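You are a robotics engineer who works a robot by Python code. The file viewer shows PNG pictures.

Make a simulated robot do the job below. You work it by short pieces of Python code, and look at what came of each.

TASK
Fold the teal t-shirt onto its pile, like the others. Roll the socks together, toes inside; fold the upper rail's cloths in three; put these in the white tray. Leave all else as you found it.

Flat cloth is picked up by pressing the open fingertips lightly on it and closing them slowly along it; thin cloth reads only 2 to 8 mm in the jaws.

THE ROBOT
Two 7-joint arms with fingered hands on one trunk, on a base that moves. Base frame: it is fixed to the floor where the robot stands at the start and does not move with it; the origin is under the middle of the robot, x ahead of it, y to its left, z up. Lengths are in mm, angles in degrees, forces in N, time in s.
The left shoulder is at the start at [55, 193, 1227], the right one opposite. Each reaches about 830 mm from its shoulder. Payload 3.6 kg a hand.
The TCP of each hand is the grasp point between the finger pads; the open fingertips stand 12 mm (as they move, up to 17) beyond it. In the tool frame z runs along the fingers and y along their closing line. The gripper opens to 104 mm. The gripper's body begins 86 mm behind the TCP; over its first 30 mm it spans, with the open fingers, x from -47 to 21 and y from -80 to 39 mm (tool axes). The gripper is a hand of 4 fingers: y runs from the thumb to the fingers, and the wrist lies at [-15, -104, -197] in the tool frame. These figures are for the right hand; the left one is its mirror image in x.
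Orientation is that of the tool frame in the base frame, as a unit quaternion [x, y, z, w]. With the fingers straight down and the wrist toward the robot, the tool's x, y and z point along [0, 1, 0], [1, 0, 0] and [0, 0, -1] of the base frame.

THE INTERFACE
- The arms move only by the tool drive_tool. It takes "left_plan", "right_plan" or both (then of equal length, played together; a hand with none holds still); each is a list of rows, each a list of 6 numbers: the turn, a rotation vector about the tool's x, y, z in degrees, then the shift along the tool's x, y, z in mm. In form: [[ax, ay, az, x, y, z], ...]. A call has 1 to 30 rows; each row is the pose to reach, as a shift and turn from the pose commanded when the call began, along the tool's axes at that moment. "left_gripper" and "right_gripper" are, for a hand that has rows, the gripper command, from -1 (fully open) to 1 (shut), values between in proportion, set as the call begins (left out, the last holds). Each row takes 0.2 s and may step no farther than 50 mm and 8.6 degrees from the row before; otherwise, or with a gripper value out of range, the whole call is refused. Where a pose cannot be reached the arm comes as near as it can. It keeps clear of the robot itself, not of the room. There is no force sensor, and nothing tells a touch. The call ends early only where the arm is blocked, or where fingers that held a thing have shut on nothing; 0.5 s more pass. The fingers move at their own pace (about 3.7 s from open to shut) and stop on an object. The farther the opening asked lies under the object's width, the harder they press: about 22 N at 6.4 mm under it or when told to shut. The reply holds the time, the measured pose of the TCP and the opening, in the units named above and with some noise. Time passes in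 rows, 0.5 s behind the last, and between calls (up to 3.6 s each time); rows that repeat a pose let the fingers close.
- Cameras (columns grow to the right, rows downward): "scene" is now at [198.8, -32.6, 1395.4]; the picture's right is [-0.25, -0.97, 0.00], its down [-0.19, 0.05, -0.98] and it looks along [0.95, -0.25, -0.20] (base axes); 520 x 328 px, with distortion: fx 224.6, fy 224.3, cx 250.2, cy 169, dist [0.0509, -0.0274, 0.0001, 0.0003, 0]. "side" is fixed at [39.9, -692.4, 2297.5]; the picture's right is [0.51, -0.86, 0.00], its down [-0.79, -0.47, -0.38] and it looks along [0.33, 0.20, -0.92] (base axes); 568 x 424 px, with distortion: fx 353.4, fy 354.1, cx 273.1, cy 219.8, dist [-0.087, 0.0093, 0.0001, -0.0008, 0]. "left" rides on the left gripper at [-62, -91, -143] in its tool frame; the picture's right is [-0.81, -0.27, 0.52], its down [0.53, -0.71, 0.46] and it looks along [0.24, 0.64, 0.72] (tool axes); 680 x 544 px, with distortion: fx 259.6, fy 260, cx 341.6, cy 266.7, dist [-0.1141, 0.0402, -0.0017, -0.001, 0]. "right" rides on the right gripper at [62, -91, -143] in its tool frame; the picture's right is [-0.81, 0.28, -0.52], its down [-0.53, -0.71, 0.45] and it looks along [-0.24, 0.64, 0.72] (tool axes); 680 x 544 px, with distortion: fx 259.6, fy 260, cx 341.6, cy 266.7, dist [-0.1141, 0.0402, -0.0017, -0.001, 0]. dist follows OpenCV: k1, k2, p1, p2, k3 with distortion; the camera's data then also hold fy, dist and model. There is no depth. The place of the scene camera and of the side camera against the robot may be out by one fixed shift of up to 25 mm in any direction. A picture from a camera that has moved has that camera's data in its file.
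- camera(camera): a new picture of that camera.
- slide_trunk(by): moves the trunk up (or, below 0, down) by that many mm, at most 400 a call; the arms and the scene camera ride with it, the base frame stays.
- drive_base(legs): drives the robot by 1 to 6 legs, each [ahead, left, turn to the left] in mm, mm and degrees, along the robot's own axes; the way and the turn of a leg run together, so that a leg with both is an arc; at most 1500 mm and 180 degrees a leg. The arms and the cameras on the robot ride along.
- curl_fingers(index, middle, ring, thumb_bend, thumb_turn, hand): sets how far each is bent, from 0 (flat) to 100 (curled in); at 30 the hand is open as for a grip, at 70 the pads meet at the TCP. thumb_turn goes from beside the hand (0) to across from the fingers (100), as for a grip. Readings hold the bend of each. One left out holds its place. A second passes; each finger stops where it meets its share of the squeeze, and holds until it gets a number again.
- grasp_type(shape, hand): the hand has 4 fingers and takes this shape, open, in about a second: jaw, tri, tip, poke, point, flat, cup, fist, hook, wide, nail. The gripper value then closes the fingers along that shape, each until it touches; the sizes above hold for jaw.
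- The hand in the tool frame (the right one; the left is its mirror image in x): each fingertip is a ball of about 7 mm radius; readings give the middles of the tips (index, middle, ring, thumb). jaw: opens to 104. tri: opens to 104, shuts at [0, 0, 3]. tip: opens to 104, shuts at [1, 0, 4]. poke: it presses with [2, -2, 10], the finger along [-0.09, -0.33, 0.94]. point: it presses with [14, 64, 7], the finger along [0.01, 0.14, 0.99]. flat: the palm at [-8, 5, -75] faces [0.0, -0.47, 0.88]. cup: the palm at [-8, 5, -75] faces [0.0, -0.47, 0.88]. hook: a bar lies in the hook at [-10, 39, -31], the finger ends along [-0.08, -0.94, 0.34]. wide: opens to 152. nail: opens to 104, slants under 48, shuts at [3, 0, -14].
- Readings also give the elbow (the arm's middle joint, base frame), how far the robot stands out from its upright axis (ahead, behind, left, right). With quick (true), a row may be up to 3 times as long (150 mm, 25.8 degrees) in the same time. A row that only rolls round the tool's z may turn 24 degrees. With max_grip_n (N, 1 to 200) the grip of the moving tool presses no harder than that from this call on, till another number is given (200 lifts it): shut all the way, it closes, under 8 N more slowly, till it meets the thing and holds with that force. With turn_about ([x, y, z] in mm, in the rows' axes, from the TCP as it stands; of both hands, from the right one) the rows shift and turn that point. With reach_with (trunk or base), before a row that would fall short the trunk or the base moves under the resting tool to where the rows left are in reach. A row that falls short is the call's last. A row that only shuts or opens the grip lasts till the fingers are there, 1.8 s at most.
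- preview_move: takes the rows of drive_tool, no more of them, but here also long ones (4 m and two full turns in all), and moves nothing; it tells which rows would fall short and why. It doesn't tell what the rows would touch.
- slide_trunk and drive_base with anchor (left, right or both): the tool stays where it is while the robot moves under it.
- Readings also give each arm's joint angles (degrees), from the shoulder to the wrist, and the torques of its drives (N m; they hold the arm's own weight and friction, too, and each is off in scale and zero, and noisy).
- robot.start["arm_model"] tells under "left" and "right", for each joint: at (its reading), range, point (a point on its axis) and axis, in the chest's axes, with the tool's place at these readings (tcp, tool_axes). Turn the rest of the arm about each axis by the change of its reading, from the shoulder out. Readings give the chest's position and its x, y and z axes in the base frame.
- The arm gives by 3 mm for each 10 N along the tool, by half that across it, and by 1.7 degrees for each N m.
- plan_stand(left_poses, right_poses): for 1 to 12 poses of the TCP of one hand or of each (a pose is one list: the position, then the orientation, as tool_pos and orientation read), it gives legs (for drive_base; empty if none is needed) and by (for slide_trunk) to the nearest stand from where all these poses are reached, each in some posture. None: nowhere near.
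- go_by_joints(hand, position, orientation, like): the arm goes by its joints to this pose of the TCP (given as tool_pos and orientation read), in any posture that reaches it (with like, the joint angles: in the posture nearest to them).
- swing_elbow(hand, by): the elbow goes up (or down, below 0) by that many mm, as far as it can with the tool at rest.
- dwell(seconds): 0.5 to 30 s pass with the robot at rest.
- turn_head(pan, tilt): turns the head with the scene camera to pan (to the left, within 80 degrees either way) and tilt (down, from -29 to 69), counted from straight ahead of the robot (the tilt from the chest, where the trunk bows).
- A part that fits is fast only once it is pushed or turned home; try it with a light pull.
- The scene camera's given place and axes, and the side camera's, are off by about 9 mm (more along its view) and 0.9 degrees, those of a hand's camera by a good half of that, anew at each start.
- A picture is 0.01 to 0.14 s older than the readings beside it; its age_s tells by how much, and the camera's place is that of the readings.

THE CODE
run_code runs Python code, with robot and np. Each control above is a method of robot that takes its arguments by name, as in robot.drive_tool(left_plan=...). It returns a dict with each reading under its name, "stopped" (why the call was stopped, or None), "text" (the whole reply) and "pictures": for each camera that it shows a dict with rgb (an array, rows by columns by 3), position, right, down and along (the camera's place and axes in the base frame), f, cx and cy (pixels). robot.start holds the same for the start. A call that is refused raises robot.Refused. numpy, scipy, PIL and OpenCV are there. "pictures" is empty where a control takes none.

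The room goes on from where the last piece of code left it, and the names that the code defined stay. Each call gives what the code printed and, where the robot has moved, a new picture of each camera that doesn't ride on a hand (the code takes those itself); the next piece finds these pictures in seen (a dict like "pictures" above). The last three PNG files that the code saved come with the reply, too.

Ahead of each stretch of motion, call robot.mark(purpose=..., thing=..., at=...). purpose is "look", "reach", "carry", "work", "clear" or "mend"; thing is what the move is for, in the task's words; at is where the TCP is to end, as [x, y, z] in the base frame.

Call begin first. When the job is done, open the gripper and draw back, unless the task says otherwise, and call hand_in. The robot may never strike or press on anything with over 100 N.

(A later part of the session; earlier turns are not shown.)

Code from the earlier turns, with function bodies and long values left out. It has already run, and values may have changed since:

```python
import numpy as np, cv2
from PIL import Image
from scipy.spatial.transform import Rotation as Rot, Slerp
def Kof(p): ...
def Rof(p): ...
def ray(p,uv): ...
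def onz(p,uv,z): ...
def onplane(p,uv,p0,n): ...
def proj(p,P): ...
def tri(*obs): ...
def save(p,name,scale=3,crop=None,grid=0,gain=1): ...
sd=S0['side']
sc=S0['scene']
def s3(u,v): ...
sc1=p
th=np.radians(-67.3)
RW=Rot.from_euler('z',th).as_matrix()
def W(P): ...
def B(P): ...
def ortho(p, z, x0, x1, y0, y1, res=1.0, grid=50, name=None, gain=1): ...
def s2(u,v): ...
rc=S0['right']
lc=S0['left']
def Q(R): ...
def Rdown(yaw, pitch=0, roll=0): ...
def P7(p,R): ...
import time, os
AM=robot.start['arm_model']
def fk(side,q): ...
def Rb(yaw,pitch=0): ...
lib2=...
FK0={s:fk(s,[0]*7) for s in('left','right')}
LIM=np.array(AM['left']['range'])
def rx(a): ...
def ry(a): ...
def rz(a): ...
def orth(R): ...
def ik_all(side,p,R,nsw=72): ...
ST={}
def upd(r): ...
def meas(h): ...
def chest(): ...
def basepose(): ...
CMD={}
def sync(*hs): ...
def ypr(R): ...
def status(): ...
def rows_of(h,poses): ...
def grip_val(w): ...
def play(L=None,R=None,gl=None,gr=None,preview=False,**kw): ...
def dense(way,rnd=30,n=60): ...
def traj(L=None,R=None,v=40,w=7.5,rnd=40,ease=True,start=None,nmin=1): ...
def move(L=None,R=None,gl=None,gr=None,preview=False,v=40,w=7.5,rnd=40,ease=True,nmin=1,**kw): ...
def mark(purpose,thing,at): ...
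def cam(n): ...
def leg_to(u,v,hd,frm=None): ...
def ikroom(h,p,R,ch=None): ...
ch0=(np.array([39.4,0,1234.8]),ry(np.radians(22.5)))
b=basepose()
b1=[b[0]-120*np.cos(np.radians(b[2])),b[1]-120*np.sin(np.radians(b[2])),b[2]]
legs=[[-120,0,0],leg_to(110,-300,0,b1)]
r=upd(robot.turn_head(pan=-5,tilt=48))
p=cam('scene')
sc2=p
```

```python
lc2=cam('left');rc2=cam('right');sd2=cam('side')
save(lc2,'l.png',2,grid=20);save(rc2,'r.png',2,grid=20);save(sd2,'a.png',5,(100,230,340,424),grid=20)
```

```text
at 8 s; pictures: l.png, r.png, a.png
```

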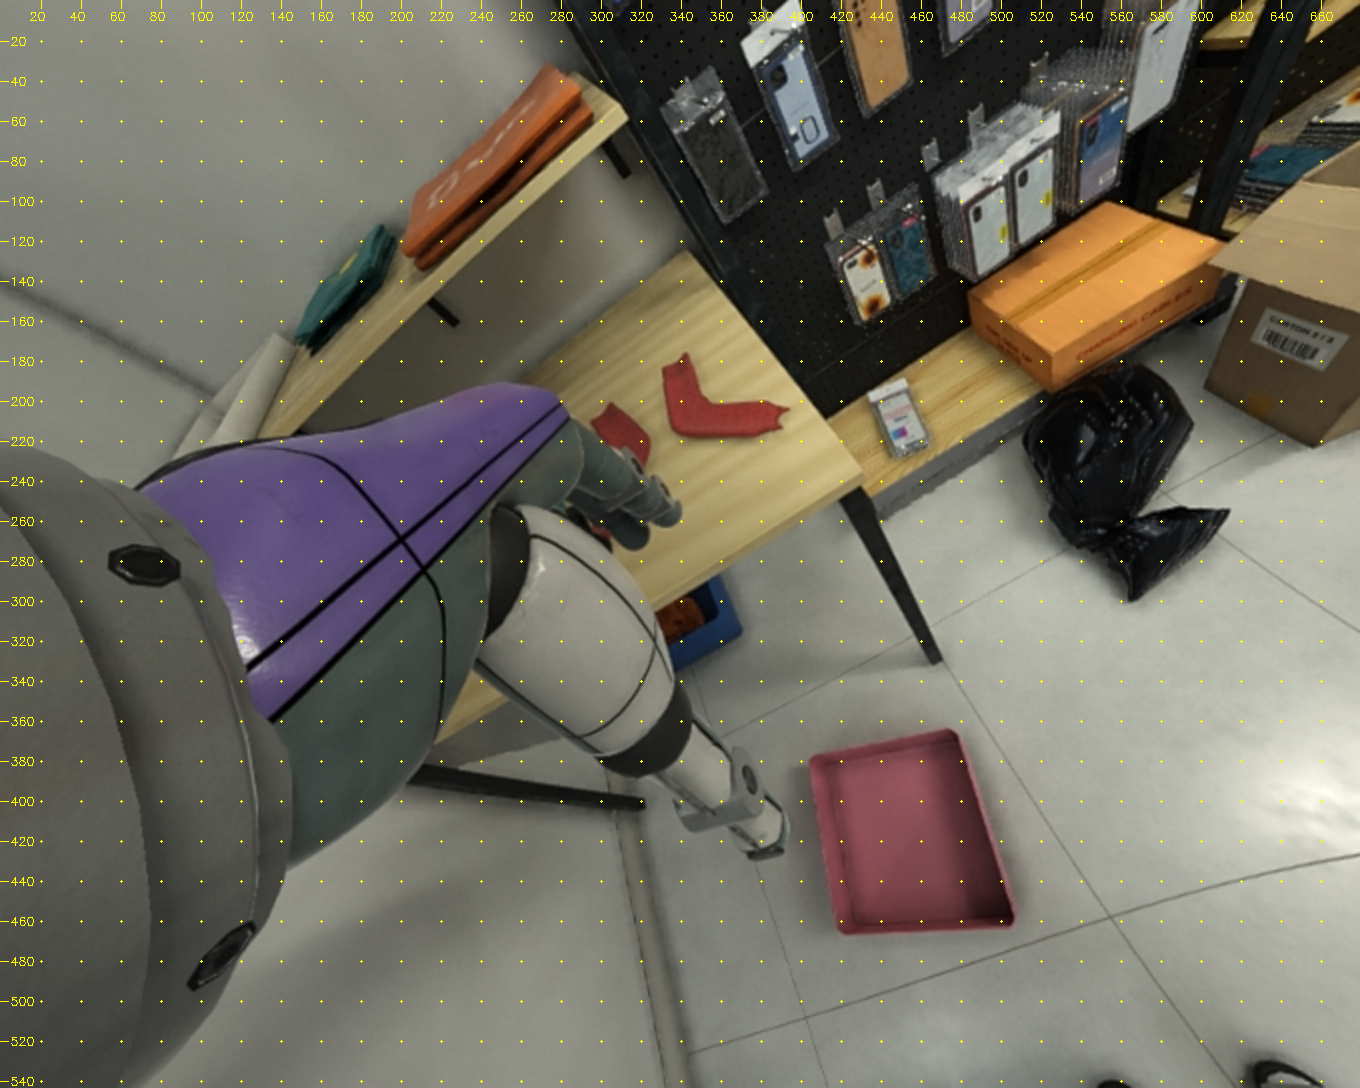

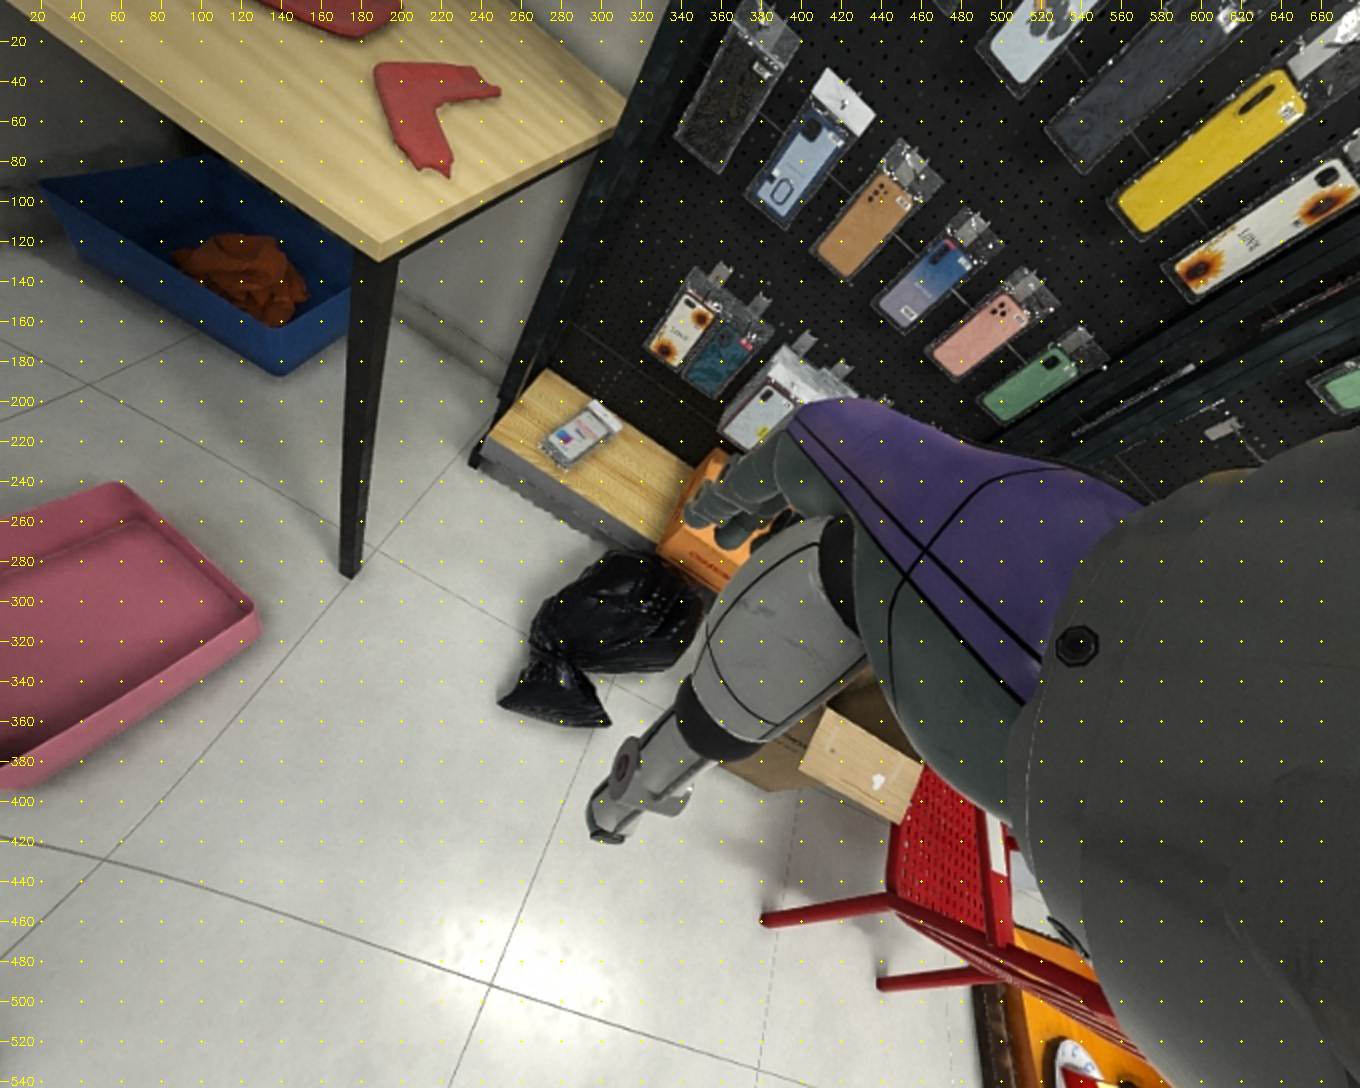

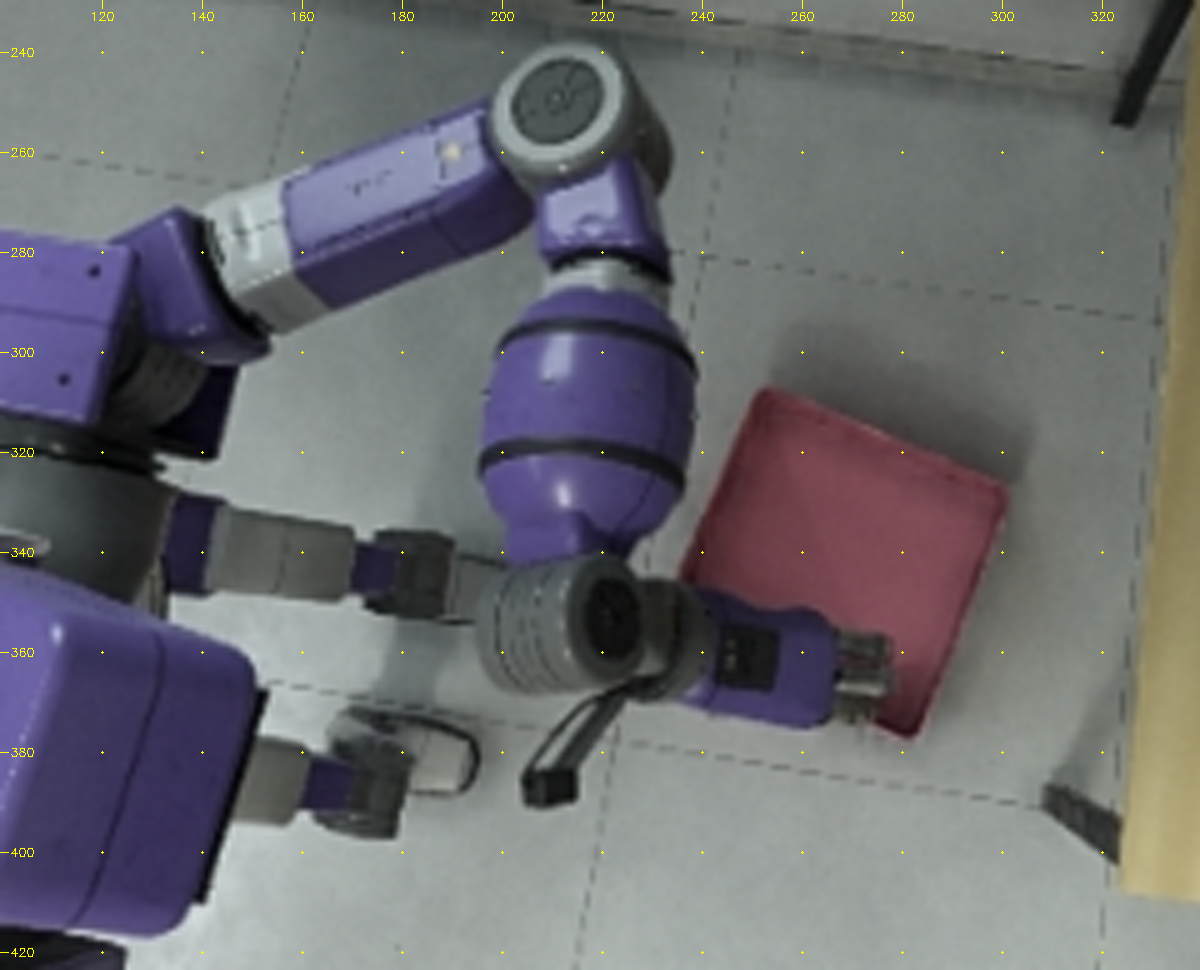

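```python
lib3=r'''
from scipy.optimize import least_squares
CAL={k:np.zeros(6) for k in('scene','side','left','right')}
CAL['shift']=np.zeros(3)
def fix(p,name,cal=None):
    cal=cal or CAL;c=cal[name];R=Rof(p);q=dict(p)
    Rn=R@Rot.from_rotvec(c[:3],degrees=True).as_matrix()
    q['position']=np.array(p['position'],float)+R@c[3:]
    q['right'],q['down'],q['along']=Rn.T
    return q
OBS=[];KNOWN={};ZFIX={}
def ob(pt,name,p,uv,s=0.7): OBS.append((pt,name,p,np.array(uv,float),s))
def BA(verbose=True):
    names=['scene','side','left','right']
    pts=sorted({o[0] for o in OBS if o[0] not in KNOWN});X0=[]
    for k in pts:
        oo=[(fix(o[2],o[1]),o[3]) for o in OBS if o[0]==k]
        X0.append(onz(*oo[0],0) if (k in ZFIX and ZFIX[k]==0) else tri(*oo)[0] if len(oo)>1 else onz(*oo[0],820))
    x0=np.r_[np.concatenate([CAL[n] for n in names]),np.ravel(X0),820.]
    Rs=[Rof(o[2]) for o in OBS];nn=[]
    for o in OBS: d=Rof(o[2]).T@ray(o[2],o[3]);nn.append(d)
    def res(x,full=False):
        cal={n:x[6*i:6*i+6] for i,n in enumerate(names)};X=dict(zip(pts,x[24:-1].reshape(-1,3)));X.update(KNOWN);r=[]
        dR={n:Rot.from_rotvec(cal[n][:3],degrees=True).as_matrix() for n in names}
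        for o,R,d in zip(OBS,Rs,nn):
            c=dR[o[1]].T@(R.T@(X[o[0]]-o[2]['position'])-cal[o[1]][3:])
            r.append((c[:2]/c[2]-d[:2]/d[2])*o[2]['f']*d[2]/o[4])
        if full: return np.array(r),X
        r=[np.ravel(r)]
        for n in names: r.append(cal[n]/(np.array([.6,.6,.6,10,10,12]) if n in('scene','side') else np.array([.35,.35,.35,3,3,4])))
        r.append([(X[k][2]-(x[-1] if z=='T' else z))/1. for k,z in ZFIX.items() if k in X]);r.append([(x[-1]-820)/100])
        return np.concatenate(r)
    s=least_squares(res,x0,loss='soft_l1',f_scale=2,x_scale='jac')
    for i,n in enumerate(names): CAL[n]=s.x[6*i:6*i+6]
    r,X=res(s.x,True)
    if verbose:
        for n in names: print(n,np.round(CAL[n],2).tolist())
        print('table z',s.x[-1],'rms',np.sqrt((r**2).mean()))
        for o,e in zip(OBS,r):
            if np.abs(e).max()>2.2: print('  outlier',o[0],o[1],o[3],e*o[4])
    return {k:W(v) for k,v in X.items()}
'''
open('lib3.py','w').write(lib3);exec(lib3)
def add(pt,*os_):
    for nm,p,uv in os_: ob(pt,nm,p,uv)
sdn=('side',sd);L2=('left',lc2);R2=('right',rc2);C2=('scene',sc2);R0_=('right',rc);L0_=('left',lc);C0=('scene',sc);C1=('scene',sc1)
add('tA',(*L2,s2(1111,917)),(*R2,s2(104,859)),(*sdn,s3(667,1133)));ZFIX['tA']=0
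add('tE',(*L2,s2(805,1018)),(*R0_,s2(311,813)),(*sdn,s3(724,843)),(*L0_,s2(1161,794)));ZFIX['tE']=0
add('tF',(*R2,s2(89,383)),(*C2,s3(468,701)),(*R0_,s2(631,805)));ZFIX['tF']=0
add('tC',(*R2,s2(612,678)),(*L2,s2(1163,494)));ZFIX['tC']=0
add('binFL',(*L2,s2(812,759)),(*R2,s2(121,483)),(*sdn,s3(905,985)),(*C2,s3(569,747)),(*R0_,s2(571,967)))
add('binFR',(*L2,s2(955,731)),(*R2,s2(254,606)),(*sdn,s3(850,1131)),(*C2,s3(729,770)))
add('binNL',(*L2,s2(840,932)),(*sdn,s3(761,924)),(*C2,s3(496,960)),(*R0_,s2(370,931)))
add('binNR',(*L2,s2(1013,922)),(*sdn,s3(698,1064)))
add('tabNR',(*L2,s2(863,470)),(*R2,s2(381,246)),(*sdn,s3(972,1222)),(*C2,s3(758,425)));ZFIX['tabNR']='T'
add('tabFR',(*L2,s2(689,250)),(*C2,s3(721,176)),(*C1,s3(946,679)));ZFIX['tabFR']='T'
add('tabNL',(*sdn,s3(1028,597)),(*C0,s3(1065,836)),(*C1,s3(355,932)));ZFIX['tabNL']='T'
add('sun',(*sdn,s3(1211,765)),(*C2,s3(263,315)));ZFIX['sun']='T'
add('hemN',(*sdn,s3(1120,949)),(*C2,s3(461,357)));ZFIX['hemN']='T'
add('slvN',(*sdn,s3(1035,718)),(*C2,s3(145,448)));ZFIX['slvN']='T'
add('toeR',(*sdn,s3(1086,1218)),(*C2,s3(727,352)),(*L2,s2(790,409)),(*R2,s2(447,178)))
add('upL',(*sdn,s3(530,311)),(*C0,s3(650,275)))
add('loL',(*sdn,s3(579,441)),(*C0,s3(671,733)),(*L0_,s2(881,162)))
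add('pinkTR',(*sdn,s3(1390,401)),(*C0,s3(1288,309)),(*C1,s3(474,378)))
add('purpBL',(*sdn,s3(860,423)),(*C0,s3(1034,458)),(*C1,s3(178,538)))
add('shelfNR',(*L2,s2(616,104)),(*C1,s3(1014,568)))
X=BA()
for k,v in X.items(): print(k,v)
```

```text
scene [-0.89, -0.29, 0.8, -5.92, 5.28, -15.73]
side [0.3, -0.27, 0.05, 4.4, 9.25, 19.86]
left [0.04, -0.19, -0.03, 0.76, 2.58, 8.03]
right [-0.39, 0.02, 0.45, 2.76, -1.59, -2.65]
table z 794.802983236413 rms 0.607675195465966
  outlier pinkTR side [463.  133.3] [0.2 1.8]
binFL [787.    2.4 118.7]
binFR [ 710.8 -283.9  134.2]
binNL [479.1  87.3  96.7]
binNR [ 406.  -203.5   95.5]
hemN [1033.7   16.   794.9]
loL [ 258.1  461.1 1194.3]
pinkTR [1120.3  458.1 1442.5]
purpBL [ 599.4  454.9 1313.4]
shelfNR [1186.9 -351.2 1135.8]
slvN [894.1 335.6 794.9]
sun [1156.6  301.1  795. ]
tA [ 361.2 -342.1   -0. ]
tC [ 965.7 -937.2   -0. ]
tE [362.8 254.7   0. ]
tF [962.4 255.   -0.1]
tabFR [1544.2 -354.2  794.9]
tabNL [865.4 535.7 794.5]
tabNR [ 863.4 -354.1  794.6]
toeR [1004.1 -327.7  799.3]
upL [ 257.1  458.1 1433.8]
at 8 s; pictures: none, as the robot has not moved
```

```python
for u in (558,520):
  for yaw,pit in((75,0),(75,-15),(-105,0)):
    r=robot.plan_stand(right_poses=[P7([u,-240,85],Rdown(yaw,pit)),P7([u,-770,85],Rdown(yaw,pit))]);print(u,yaw,pit,r['text'].replace('\n',' '))
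r=robot.plan_stand(left_poses=[P7([447,-58,85],Rdown(-15,0))]);print(r['text'])
ch=chest()
for p,R in[([600,-60,900],Rdown(-10,0)),([560,-60,850],Rdown(0,0))]:
    sol,d=ikroom('left',p,R);print(p,d);print(sol[::3])
```

```text
558 75 0 legs: None by: None
558 75 -15 legs: None by: None
558 -105 0 legs: None by: None
520 75 0 legs: None by: None
520 75 -15 legs: None by: None
520 -105 0 legs: None by: None
legs: []
by: -400.0
[600, -60, 900] 363.9758023765534
[[ 134.8  -22.6  145.4  117.   -42.8  -54.3 -127.5  450.7 -209.2 1316.9    0.4]
 [  41.7  -13.4   25.5  117.     1.4  -98.4  -36.2  294.6 -165.2  946.4    9.6]
 [  37.2   -1.9   16.3  117.    10.3  -97.1  -23.   275.4 -107.3  932.5   17.9]
 [  34.6   10.2    8.   117.    18.7  -93.8  -10.2  261.4  -46.3  933.7   21.2]
 [  33.8   22.5   -0.4  117.    26.1  -88.7    2.1  253.6   13.6  950.1   26.3]
 [  35.    34.7   -9.6  117.    32.3  -82.3   13.6  252.6   68.4  980.4   27. ]
 [  39.3   46.6  -20.9  117.    37.2  -74.7   24.7  258.3  114.2 1022.7   27. ]
 [  49.    57.4  -37.2  117.    40.7  -66.4   35.5  270.4  148.1 1073.9   27. ]
 [  68.8   65.4  -63.3  117.    42.6  -57.6   46.7  288.1  167.5 1130.7   27. ]
 [  99.5   67.3 -100.1  117.    42.4  -48.6   58.9  310.1  171.4 1189.2   27. ]
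 [ 125.4   61.7 -132.1  117.    39.2  -39.9   73.2  335.   159.3 1245.3   14.9]
 [ 134.8  -22.6  145.4  117.   137.2   54.3   52.5  450.7 -209.2 1316.9    0.4]
 [  35.    34.7   -9.6  117.  -147.7   82.3 -166.4  252.6   68.4  980.4    5.6]
 [  39.3   46.6  -20.9  117.  -142.8   74.7 -155.3  258.3  114.2 1022.7   16.7]
 [  49.    57.4  -37.2  117.  -139.3   66.4 -144.5  270.4  148.1 1073.9   24.7]
 [  68.8   65.4  -63.3  117.  -137.4   57.6 -133.3  288.1  167.5 1130.7   26.6]
 [  99.5   67.3 -100.1  117.  -137.6   48.6 -121.1  310.1  171.4 1189.2   26.4]
 [ 125.4   61.7 -132.1  117.  -140.8   39.9 -106.8  335.   159.3 1245.3   14.9]
 [ -61.8  115.8   57.1  117.    40.7  -42.8   68.1  326.5  165.1 1227.1    4.2]
 [ -44.4  124.5   33.4  117.    34.7  -34.6   84.8  352.4  142.8 1279.5   21.6]
 [ -36.   135.6   18.4  117.    22.7  -28.2  107.1  378.3  106.5 1323.5   11.4]
 [ -61.8  115.8   57.1  117.  -139.3   42.8 -111.9  326.5  165.1 1227.1    4.2]
 [ -44.4  124.5   33.4  117.  -145.3   34.6  -95.2  352.4  142.8 1279.5   18.7]
 [ -36.   135.6   18.4  117.  -157.3   28.2  -72.9  378.3  106.5 1323.5    6.7]]
[560, -60, 850] 343.8156947509201
[[  31.2  -21.    27.8  121.7   -3.2  -87.3  -34.1  239.7 -204.4  938.3    2. ]
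 [  26.1   -9.3   18.3  121.7    2.6  -87.3  -20.6  216.2 -147.1  920.2   13.7]
 [  23.     2.9   10.   121.7    8.4  -86.    -7.1  200.4  -84.8  916.1   22.3]
 [  21.7   15.5    2.1  121.7   13.7  -83.4    6.2  193.4  -21.5  926.3   22.3]
 [  22.1   28.1   -6.2  121.7   18.3  -79.7   19.3  195.8   38.4  950.2   22.3]
 [  25.1   40.5  -16.   121.7   21.9  -75.    32.3  207.2   90.7  986.1   22.3]
 [  32.1   52.1  -29.2  121.7   24.5  -69.7   45.4  227.   132.  1031.5   22.3]
 [  46.8   61.9  -49.8  121.7   25.7  -63.9   58.7  253.8  159.4 1083.3   22.3]
 [  73.9   67.2  -82.5  121.7   25.5  -58.    72.6  285.7  171.  1138.1   22.3]
 [ 104.7   64.8 -118.8  121.7   23.4  -52.4   87.6  320.7  166.1 1192.1   22.3]
 [ 124.    56.3 -143.9  121.7   19.3  -47.5  104.1  356.2  145.  1241.6    3.1]
 [  22.8   32.2   -9.2  121.7 -160.4   78.2 -156.3  198.6   56.8  960.9    3.6]
 [  26.8   44.5  -19.9  121.7 -157.1   73.3 -143.3  212.9  105.9 1000.3    6.9]
 [  35.9   55.7  -35.   121.7 -155.    67.8 -130.2  235.2  142.8 1048.2    9. ]
 [  54.4   64.4  -59.3  121.7 -154.2   62.  -116.8  264.   165.1 1101.5    9.8]
 [  84.8   67.3  -95.2  121.7 -155.    56.1 -102.5  297.1  171.3 1156.4    9. ]
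 [ 112.6   62.4 -128.6  121.7 -157.8   50.7  -87.1  332.6  160.9 1209.3    6.2]
 [ -61.   120.4   43.1  121.7   20.9  -49.    98.4  344.4  153.8 1225.8    5. ]
 [ -48.9  130.9   25.1  121.7   15.3  -44.8  116.   379.   122.6 1270.4   16.1]
 [ -43.2  142.9   13.1  121.7    7.7  -42.1  135.3  410.3   78.2 1305.1    4.1]
 [ -56.   123.7   36.1  121.7 -160.7   47.5  -75.9  356.2  145.  1241.6    3.3]]
at 8 s; pictures: scene, side
```

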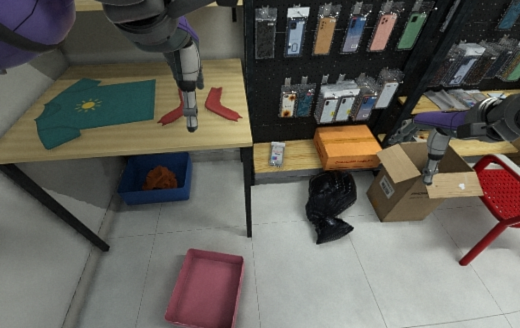

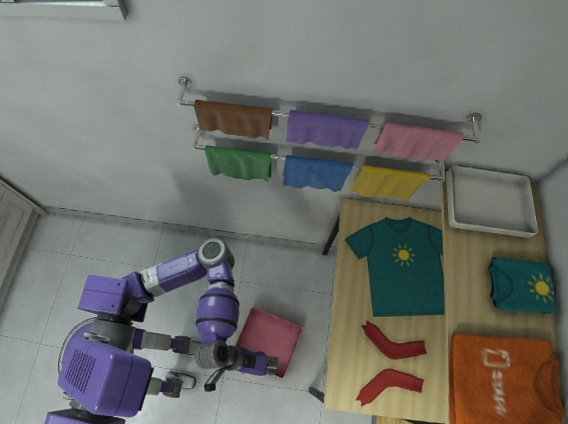

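```python
for u,v in ((558,-244),(520,-234),(480,-224)):
  for yaw,pit in((75,0),(75,-15),(75,15),(-105,0)):
    r=robot.plan_stand(right_poses=[P7([u,v,85],Rdown(yaw,pit))]);r2=robot.plan_stand(left_poses=[P7([u,v,85],Rdown(yaw,pit))]);print(u,yaw,pit,'R',r['text'].replace('\n',' '),'L',r2['text'].replace('\n',' '))
```

```text
558 75 0 R legs: [[0.0, 0.0, 30.0]] by: -400.0 L legs: [[225.0, -225.0, 0.0]] by: -400.0
558 75 -15 R legs: [[0.0, 0.0, 30.0]] by: -400.0 L legs: [[225.0, -225.0, 0.0]] by: -400.0
558 75 15 R legs: [[225.0, -225.0, 0.0], [0.0, 0.0, 90.0]] by: -400.0 L legs: [[225.0, -300.0, 0.0]] by: -400.0
558 -105 0 R legs: None by: None L legs: [[450.0, -300.0, 0.0], [0.0, 0.0, 30.0]] by: -400.0
520 75 0 R legs: [[0.0, 0.0, 30.0]] by: -400.0 L legs: [[150.0, -225.0, 0.0]] by: -400.0
520 75 -15 R legs: [[0.0, 75.0, 0.0], [0.0, 0.0, 30.0]] by: -400.0 L legs: [[225.0, -225.0, 0.0]] by: -400.0
520 75 15 R legs: [[75.0, -150.0, 0.0], [0.0, 0.0, 60.0]] by: -400.0 L legs: [[150.0, -300.0, 0.0]] by: -400.0
520 -105 0 R legs: [[0.0, 225.0, 0.0], [0.0, 0.0, 30.0]] by: -400.0 L legs: [[225.0, -225.0, 0.0]] by: -400.0
480 75 0 R legs: [[0.0, 0.0, 30.0]] by: -400.0 L legs: [[150.0, -225.0, 0.0]] by: -400.0
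480 75 -15 R legs: [[0.0, 75.0, 0.0], [0.0, 0.0, 30.0]] by: -400.0 L legs: [[75.0, -150.0, 0.0]] by: -400.0
480 75 15 R legs: [[75.0, -150.0, 0.0], [0.0, 0.0, 60.0]] by: -400.0 L legs: [[150.0, -300.0, 0.0]] by: -400.0
480 -105 0 R legs: [[0.0, 225.0, 0.0], [0.0, 0.0, 30.0]] by: -400.0 L legs: [[0.0, 0.0, -30.0]] by: -400.0
at 8 s; pictures: scene, side
```

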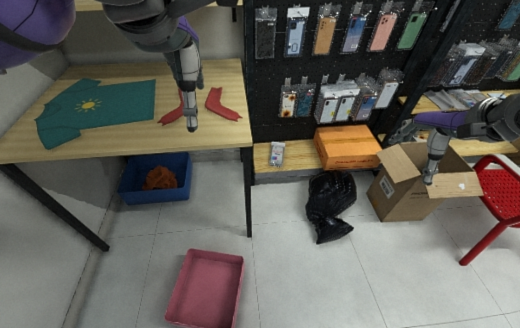

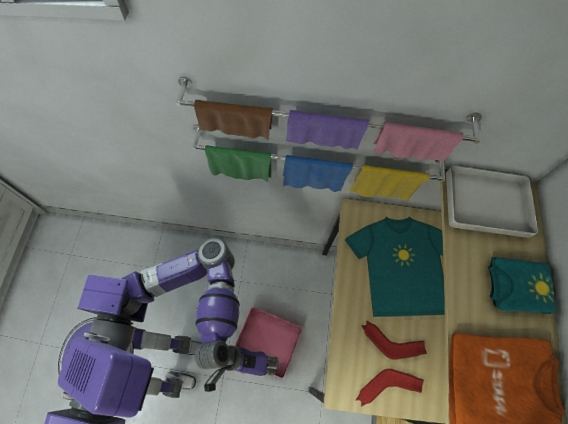

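```python
mark('reach','pink bin in the way at the table',[558,-244,300])
r=upd(robot.drive_base(legs=[leg_to(235,-180,0)]));sync();status()
b=basepose()
Lw=[([b[0]+440,b[1]+200,880],Rdown(0,0)),([b[0]+300,b[1]+310,650],Rdown(0,-10))]
Rw=[([640,-450,850],Rdown(35,0)),([558,-244,660],Rdown(75,0))]
move(Lw,Rw,preview=True,v=48,rnd=150)
```

```text
t 12.5 stopped: stopped in leg 1: the robot was blocked; the commanded pose is now the measured one base [ 140.2 -267.4    0.2] chest [ 180.1 -269.8 1234.8] pitch 22.5 trunk [-456.0, 80.0] out [560.0, 260.0, 420.0, 570.0]
  left [ 624.8 -208.7 1130.2] [ 0.3 -0.1 -0.1] w 103.7 elbow [ 464.7   82.  1261. ] q [118.3, 35.6, -76.8, 118.5, 65.3, -96.6, 78.7] cmd-meas [0. 0. 0.]
  right [ 599.6 -630.6  980.7] [ 0.3 -0.1  0. ] w 103.7 elbow [ 232.4 -766.  1157. ] q [25.0, 77.2, -3.8, 119.8, 58.7, -63.6, 33.7] cmd-meas [0. 0. 0.]
every row is in reach
left fingertips at the last pose, as now bent (base frame): [[225.0, -444.0, 637.0], [241.0, -438.0, 636.0], [257.0, -433.0, 640.0], [186.0, -336.0, 658.0]]
right fingertips at the last pose, as now bent (base frame): [[47.0, -595.0, 657.0], [50.0, -612.0, 656.0], [52.0, -629.0, 660.0], [-69.0, -617.0, 658.0]]
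at 12 s; pictures: scene, side
```

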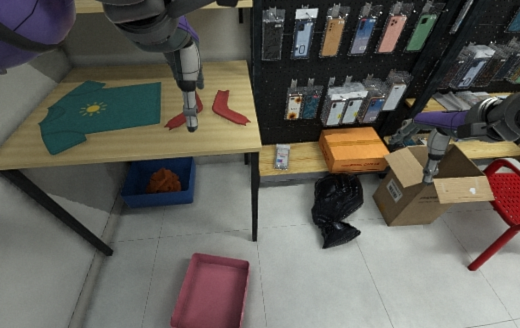

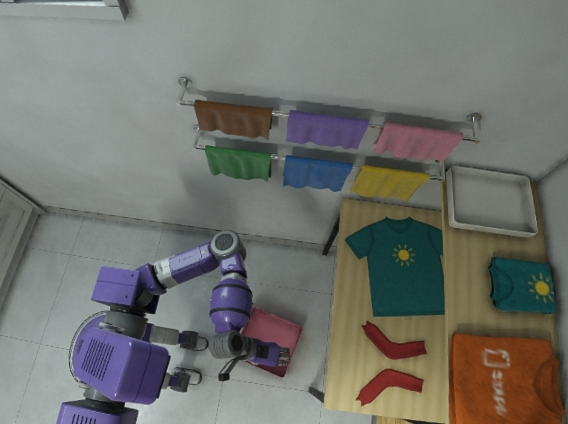

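```python
print(r['text'][:600])
sd3=cam('side');lc3=cam('left');sc3=cam('scene');rc3=cam('right')
a=np.hstack([sd2['rgb'][280:400,150:330],sd3['rgb'][280:400,150:330]]);save(a,'a.png',4)
def fo(p,n): return fix(p,n)
o=[ortho(fo(p,'left'),110,300,900,-400,200,1) for p in(lc2,lc3)];Image.fromarray(np.hstack(o)).save('o1.png')
save(lc3,'l.png',2)
```

```text
time_s: 12.5
left_tool_pos: [48.6, -656.9, 1130.2]
left_orientation: [0.98, 0.199, -0.001, -0.001]
left_gripper_width: 103.7
left_shape: jaw
left_bend: [30.0, 30.0, 30.0, 30.0, 97.0]
left_fingertips: [[-6.2, 58.2, 4.1], [10.9, 59.4, 4.0], [28.2, 60.5, 0.3], [0.4, -58.5, 2.3]]
left_joint angles: [118.3, 35.6, -76.8, 118.5, 65.3, -96.6, 78.7]
left_joint torques: [14.43, -0.56, 6.73, -0.77, -0.71, 0.04, 0.03]
left_elbow: [255.0, -397.0, 1261.0]
right_tool_pos: [-350.4, -796.5, 980.7]
right_orientation: [0.98, 0.199, 0.0, -0.001]
right_gripper_width: 103.7
right_shape: jaw
right_bend: [30.0, 30.0,
at 12 s; pictures: a.png, o1.png, l.png
```

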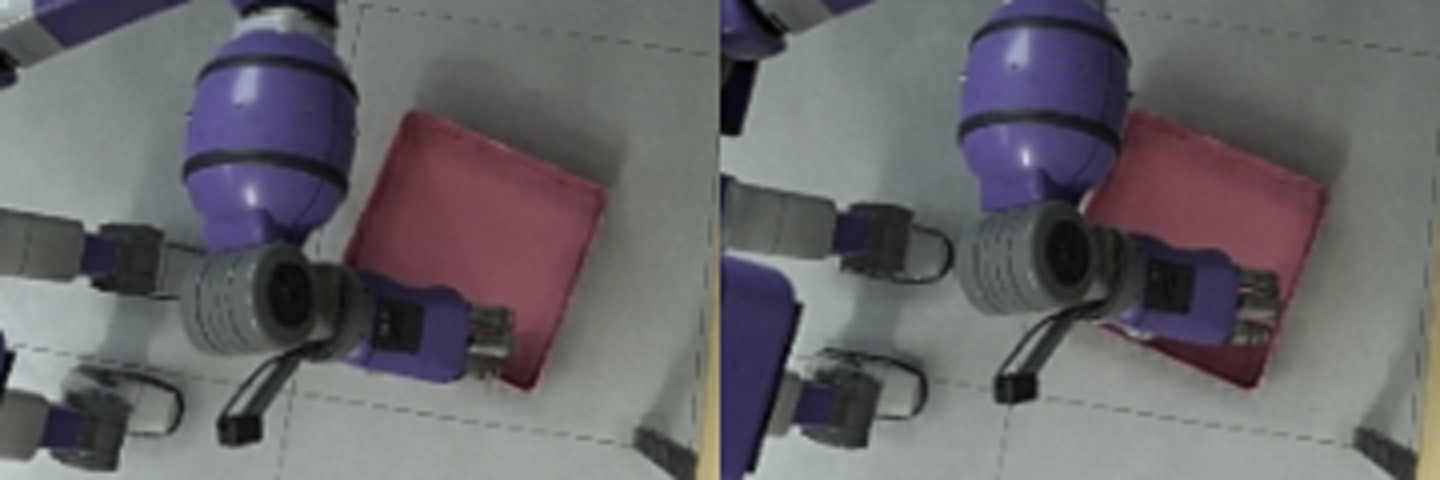

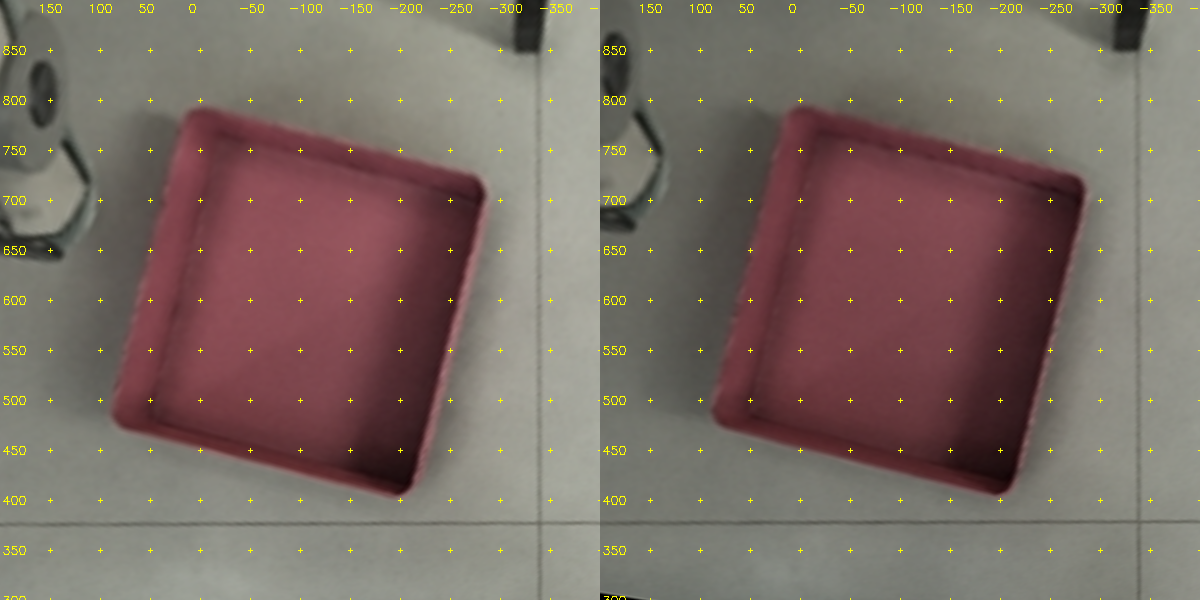

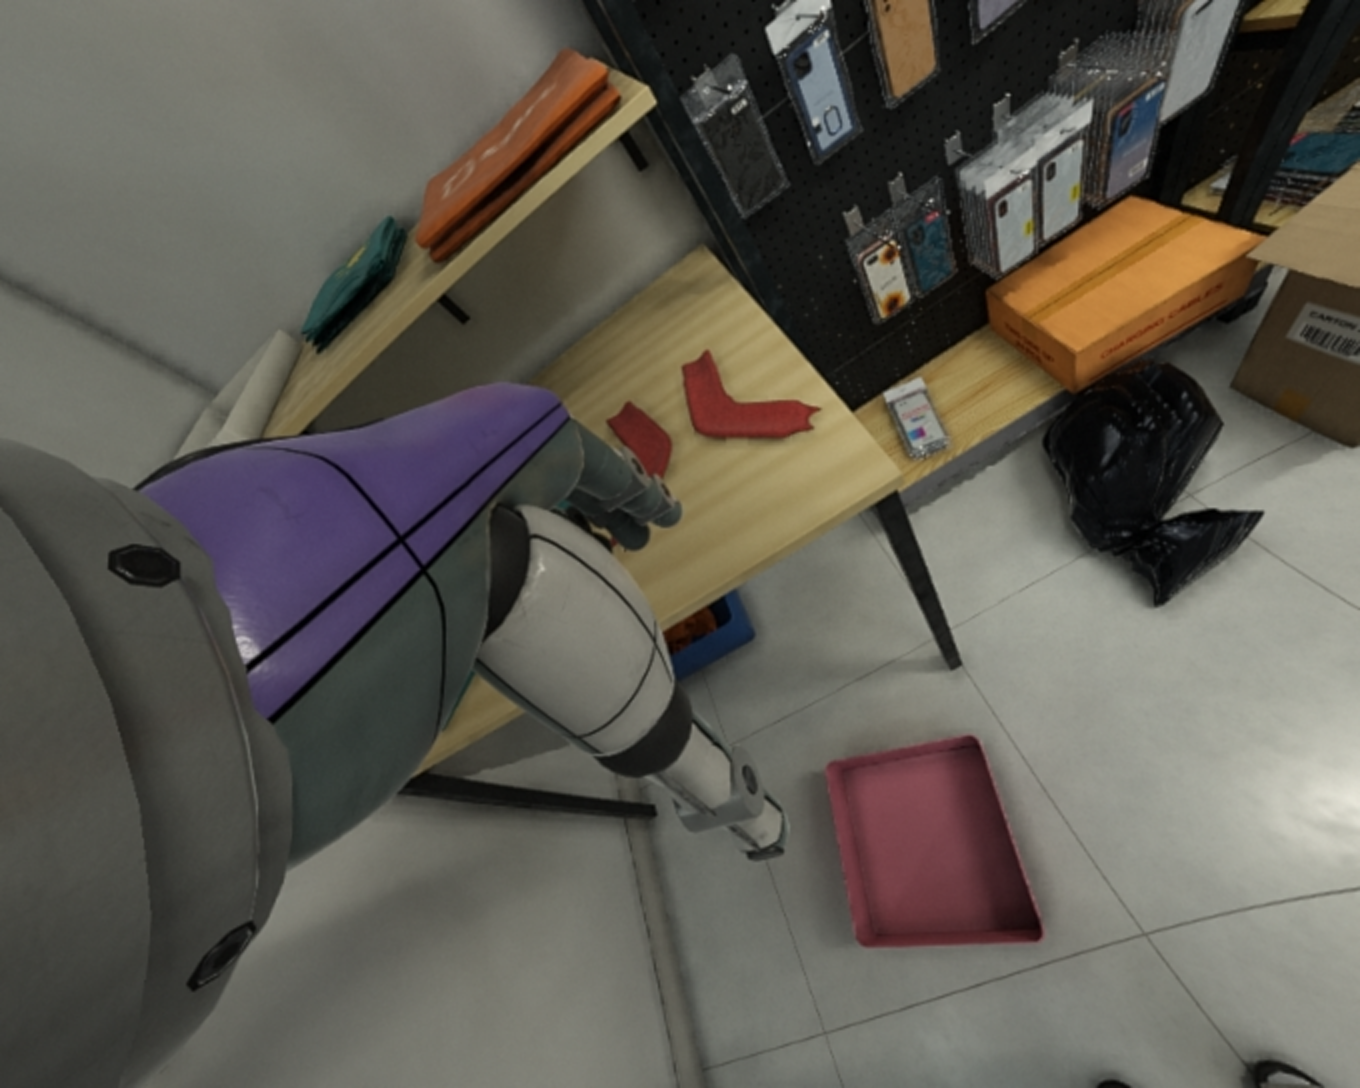

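```python
def avgcam(n,k=6):
    ps=[cam(n) for _ in range(k)];p=dict(ps[-1]);p['rgb']=np.mean([q['rgb'] for q in ps],0).round().astype(np.uint8);return p
t0=time.time();sd3=avgcam('side');print(time.time()-t0, robot.camera(camera='side').get('time_s'))
def red(p): a=p['rgb'].astype(np.float32);return a[...,0]-a[...,1]
for box in[(270,308,308,345),(268,368,295,382)]:
    for ref in(sd,sd2):
        A=red(ref)[box[1]:box[3],box[0]:box[2]];Bm=red(sd3)[box[1]:box[3],box[0]:box[2]]
        wm=np.eye(2,3,dtype=np.float32)
        try:
            cc,wm=cv2.findTransformECC(A,Bm,wm,cv2.MOTION_TRANSLATION);print(box,cc,np.round(wm[:,2],2).tolist())
        except Exception as e: print('fail')
save(sd3,'a.png',5,(300,140,568,424))
```

```text
1.3138179779052734 None
(270, 308, 308, 345) 0.9863123050247262 [0.47999998927116394, -0.550000011920929]
(270, 308, 308, 345) 0.9867471682734418 [0.5799999833106995, -0.6800000071525574]
(268, 368, 295, 382) 0.9983286313120235 [0.5600000023841858, -0.029999999329447746]
(268, 368, 295, 382) 0.8428327817499264 [-0.44999998807907104, -0.25999999046325684]
at 12 s; pictures: a.png
```

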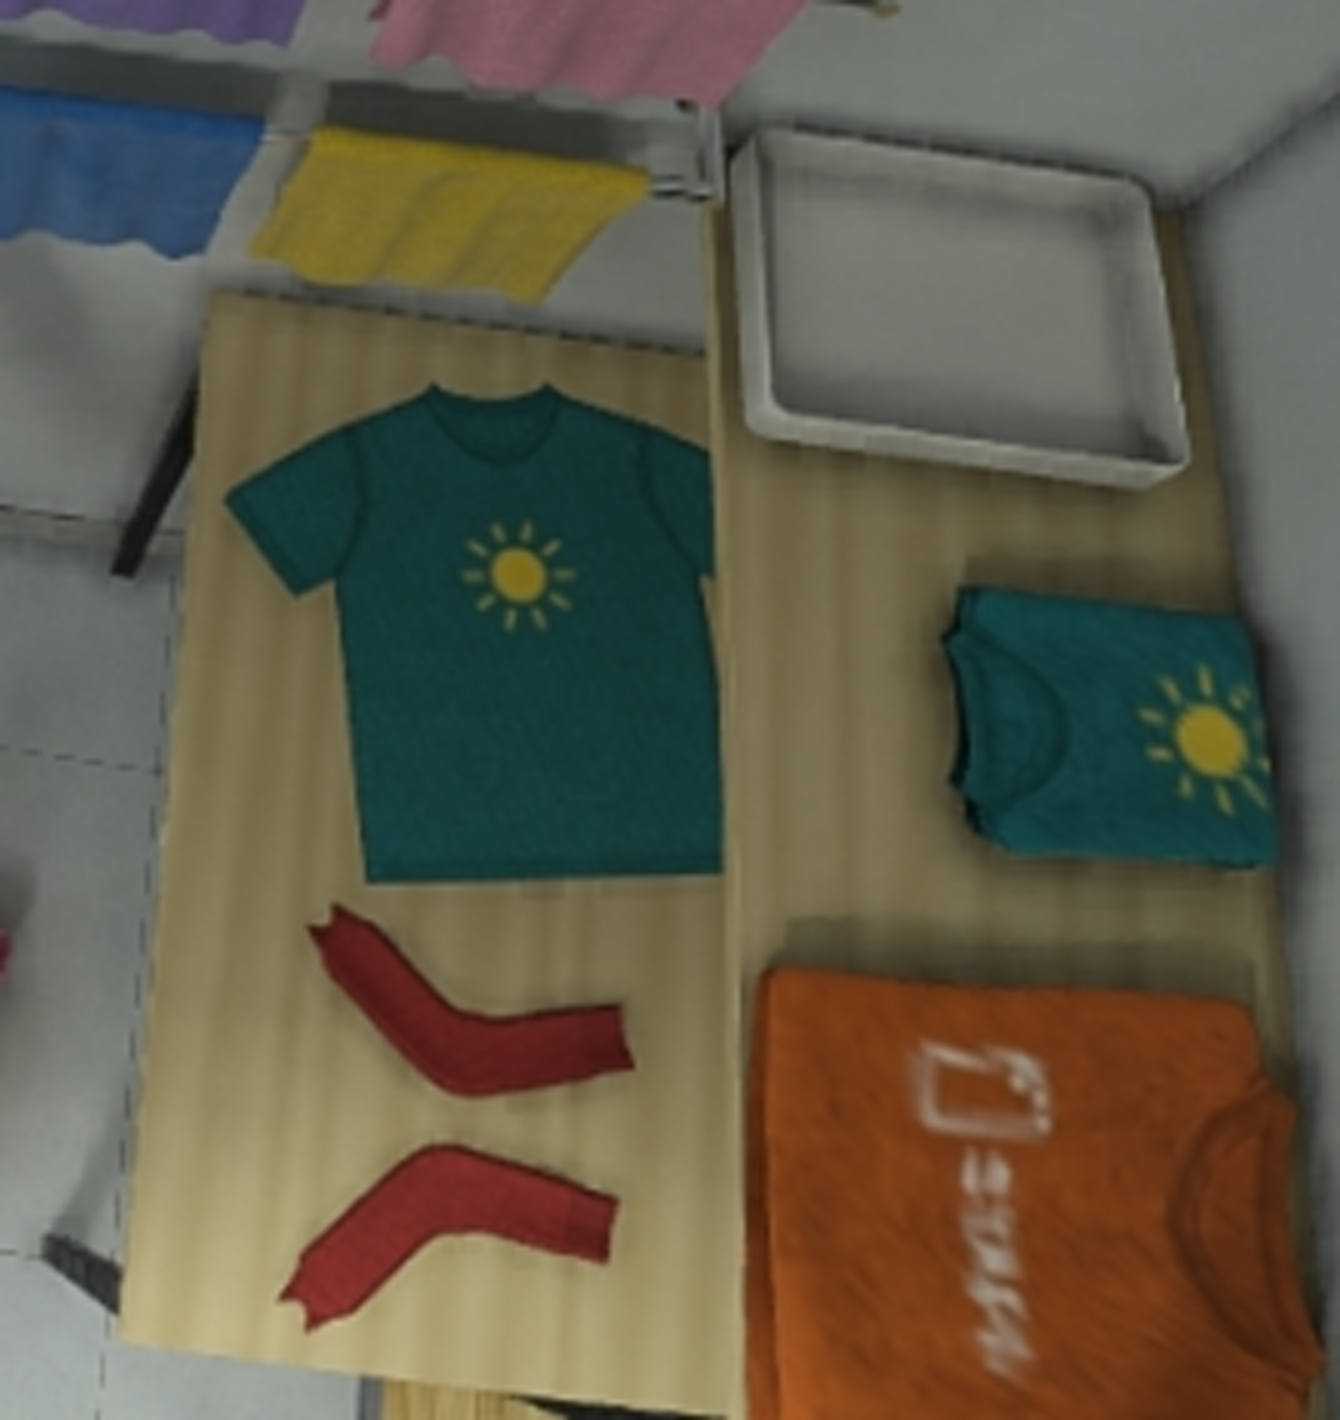

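```python
mark('reach','pink bin in the way at the table',[560,-244,300])
Lw=[([b[0]+440,b[1]+200,880],Rdown(0,0)),([b[0]+300,b[1]+320,680],Rdown(0,-10))]
Rw=[([600,-450,850],Rdown(35,0)),([555,-244,680],Rdown(75,0))]
move(Lw,Rw,v=48,rnd=150);status()
r=upd(robot.slide_trunk(by=-400));sync();status()
rc4=cam('right');lc4=cam('left');save(rc4,'r.png',2,grid=20);save(lc4,'l.png',2,grid=20)
```

```text
t 16.1 stopped: None base [ 143.5 -273.4    0.1] chest [ 179.7 -270.7 1233.9] pitch 22.6 trunk [-456.0, 80.0] out [470.0, 260.0, 550.0, 350.0]
  left [439.6  51.5 679.9] [-0.2 -9.9  0.1] w 103.7 elbow [ 269.6  209.2 1123. ] q [61.2, 71.4, -103.4, 107.3, -2.0, -35.5, 95.5] cmd-meas [0.5 1.1 0.1]
  right [ 554.4 -244.9  679.9] [75.2 -0.1 -0.1] w 103.7 elbow [ 344.7 -544.2  961. ] q [48.5, 19.6, -59.1, 78.3, 54.9, -46.6, -38.1] cmd-meas [0.6 0.9 0.1]
t 21.6 stopped: None base [ 143.5 -273.4    0.1] chest [ 281.8 -270.3  829.7] pitch 47.0 trunk [-56.0, 480.0] out [470.0, 300.0, 560.0, 370.0]
  left [440.4  51.8 281.1] [ -0.2 -10.    0.1] w 103.7 elbow [268.1 218.5 717. ] q [20.3, 75.2, -44.2, 117.7, -14.4, -37.3, 90.5] cmd-meas [0. 0. 0.]
  right [ 554.8 -245.1  280.5] [75.2 -0.1 -0.1] w 103.7 elbow [ 354.6 -564.6  525. ] q [54.9, 23.3, -51.5, 99.5, 38.3, -53.0, -30.6] cmd-meas [0. 0. 0.]
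at 22 s; pictures: scene, side, r.png, l.png
```

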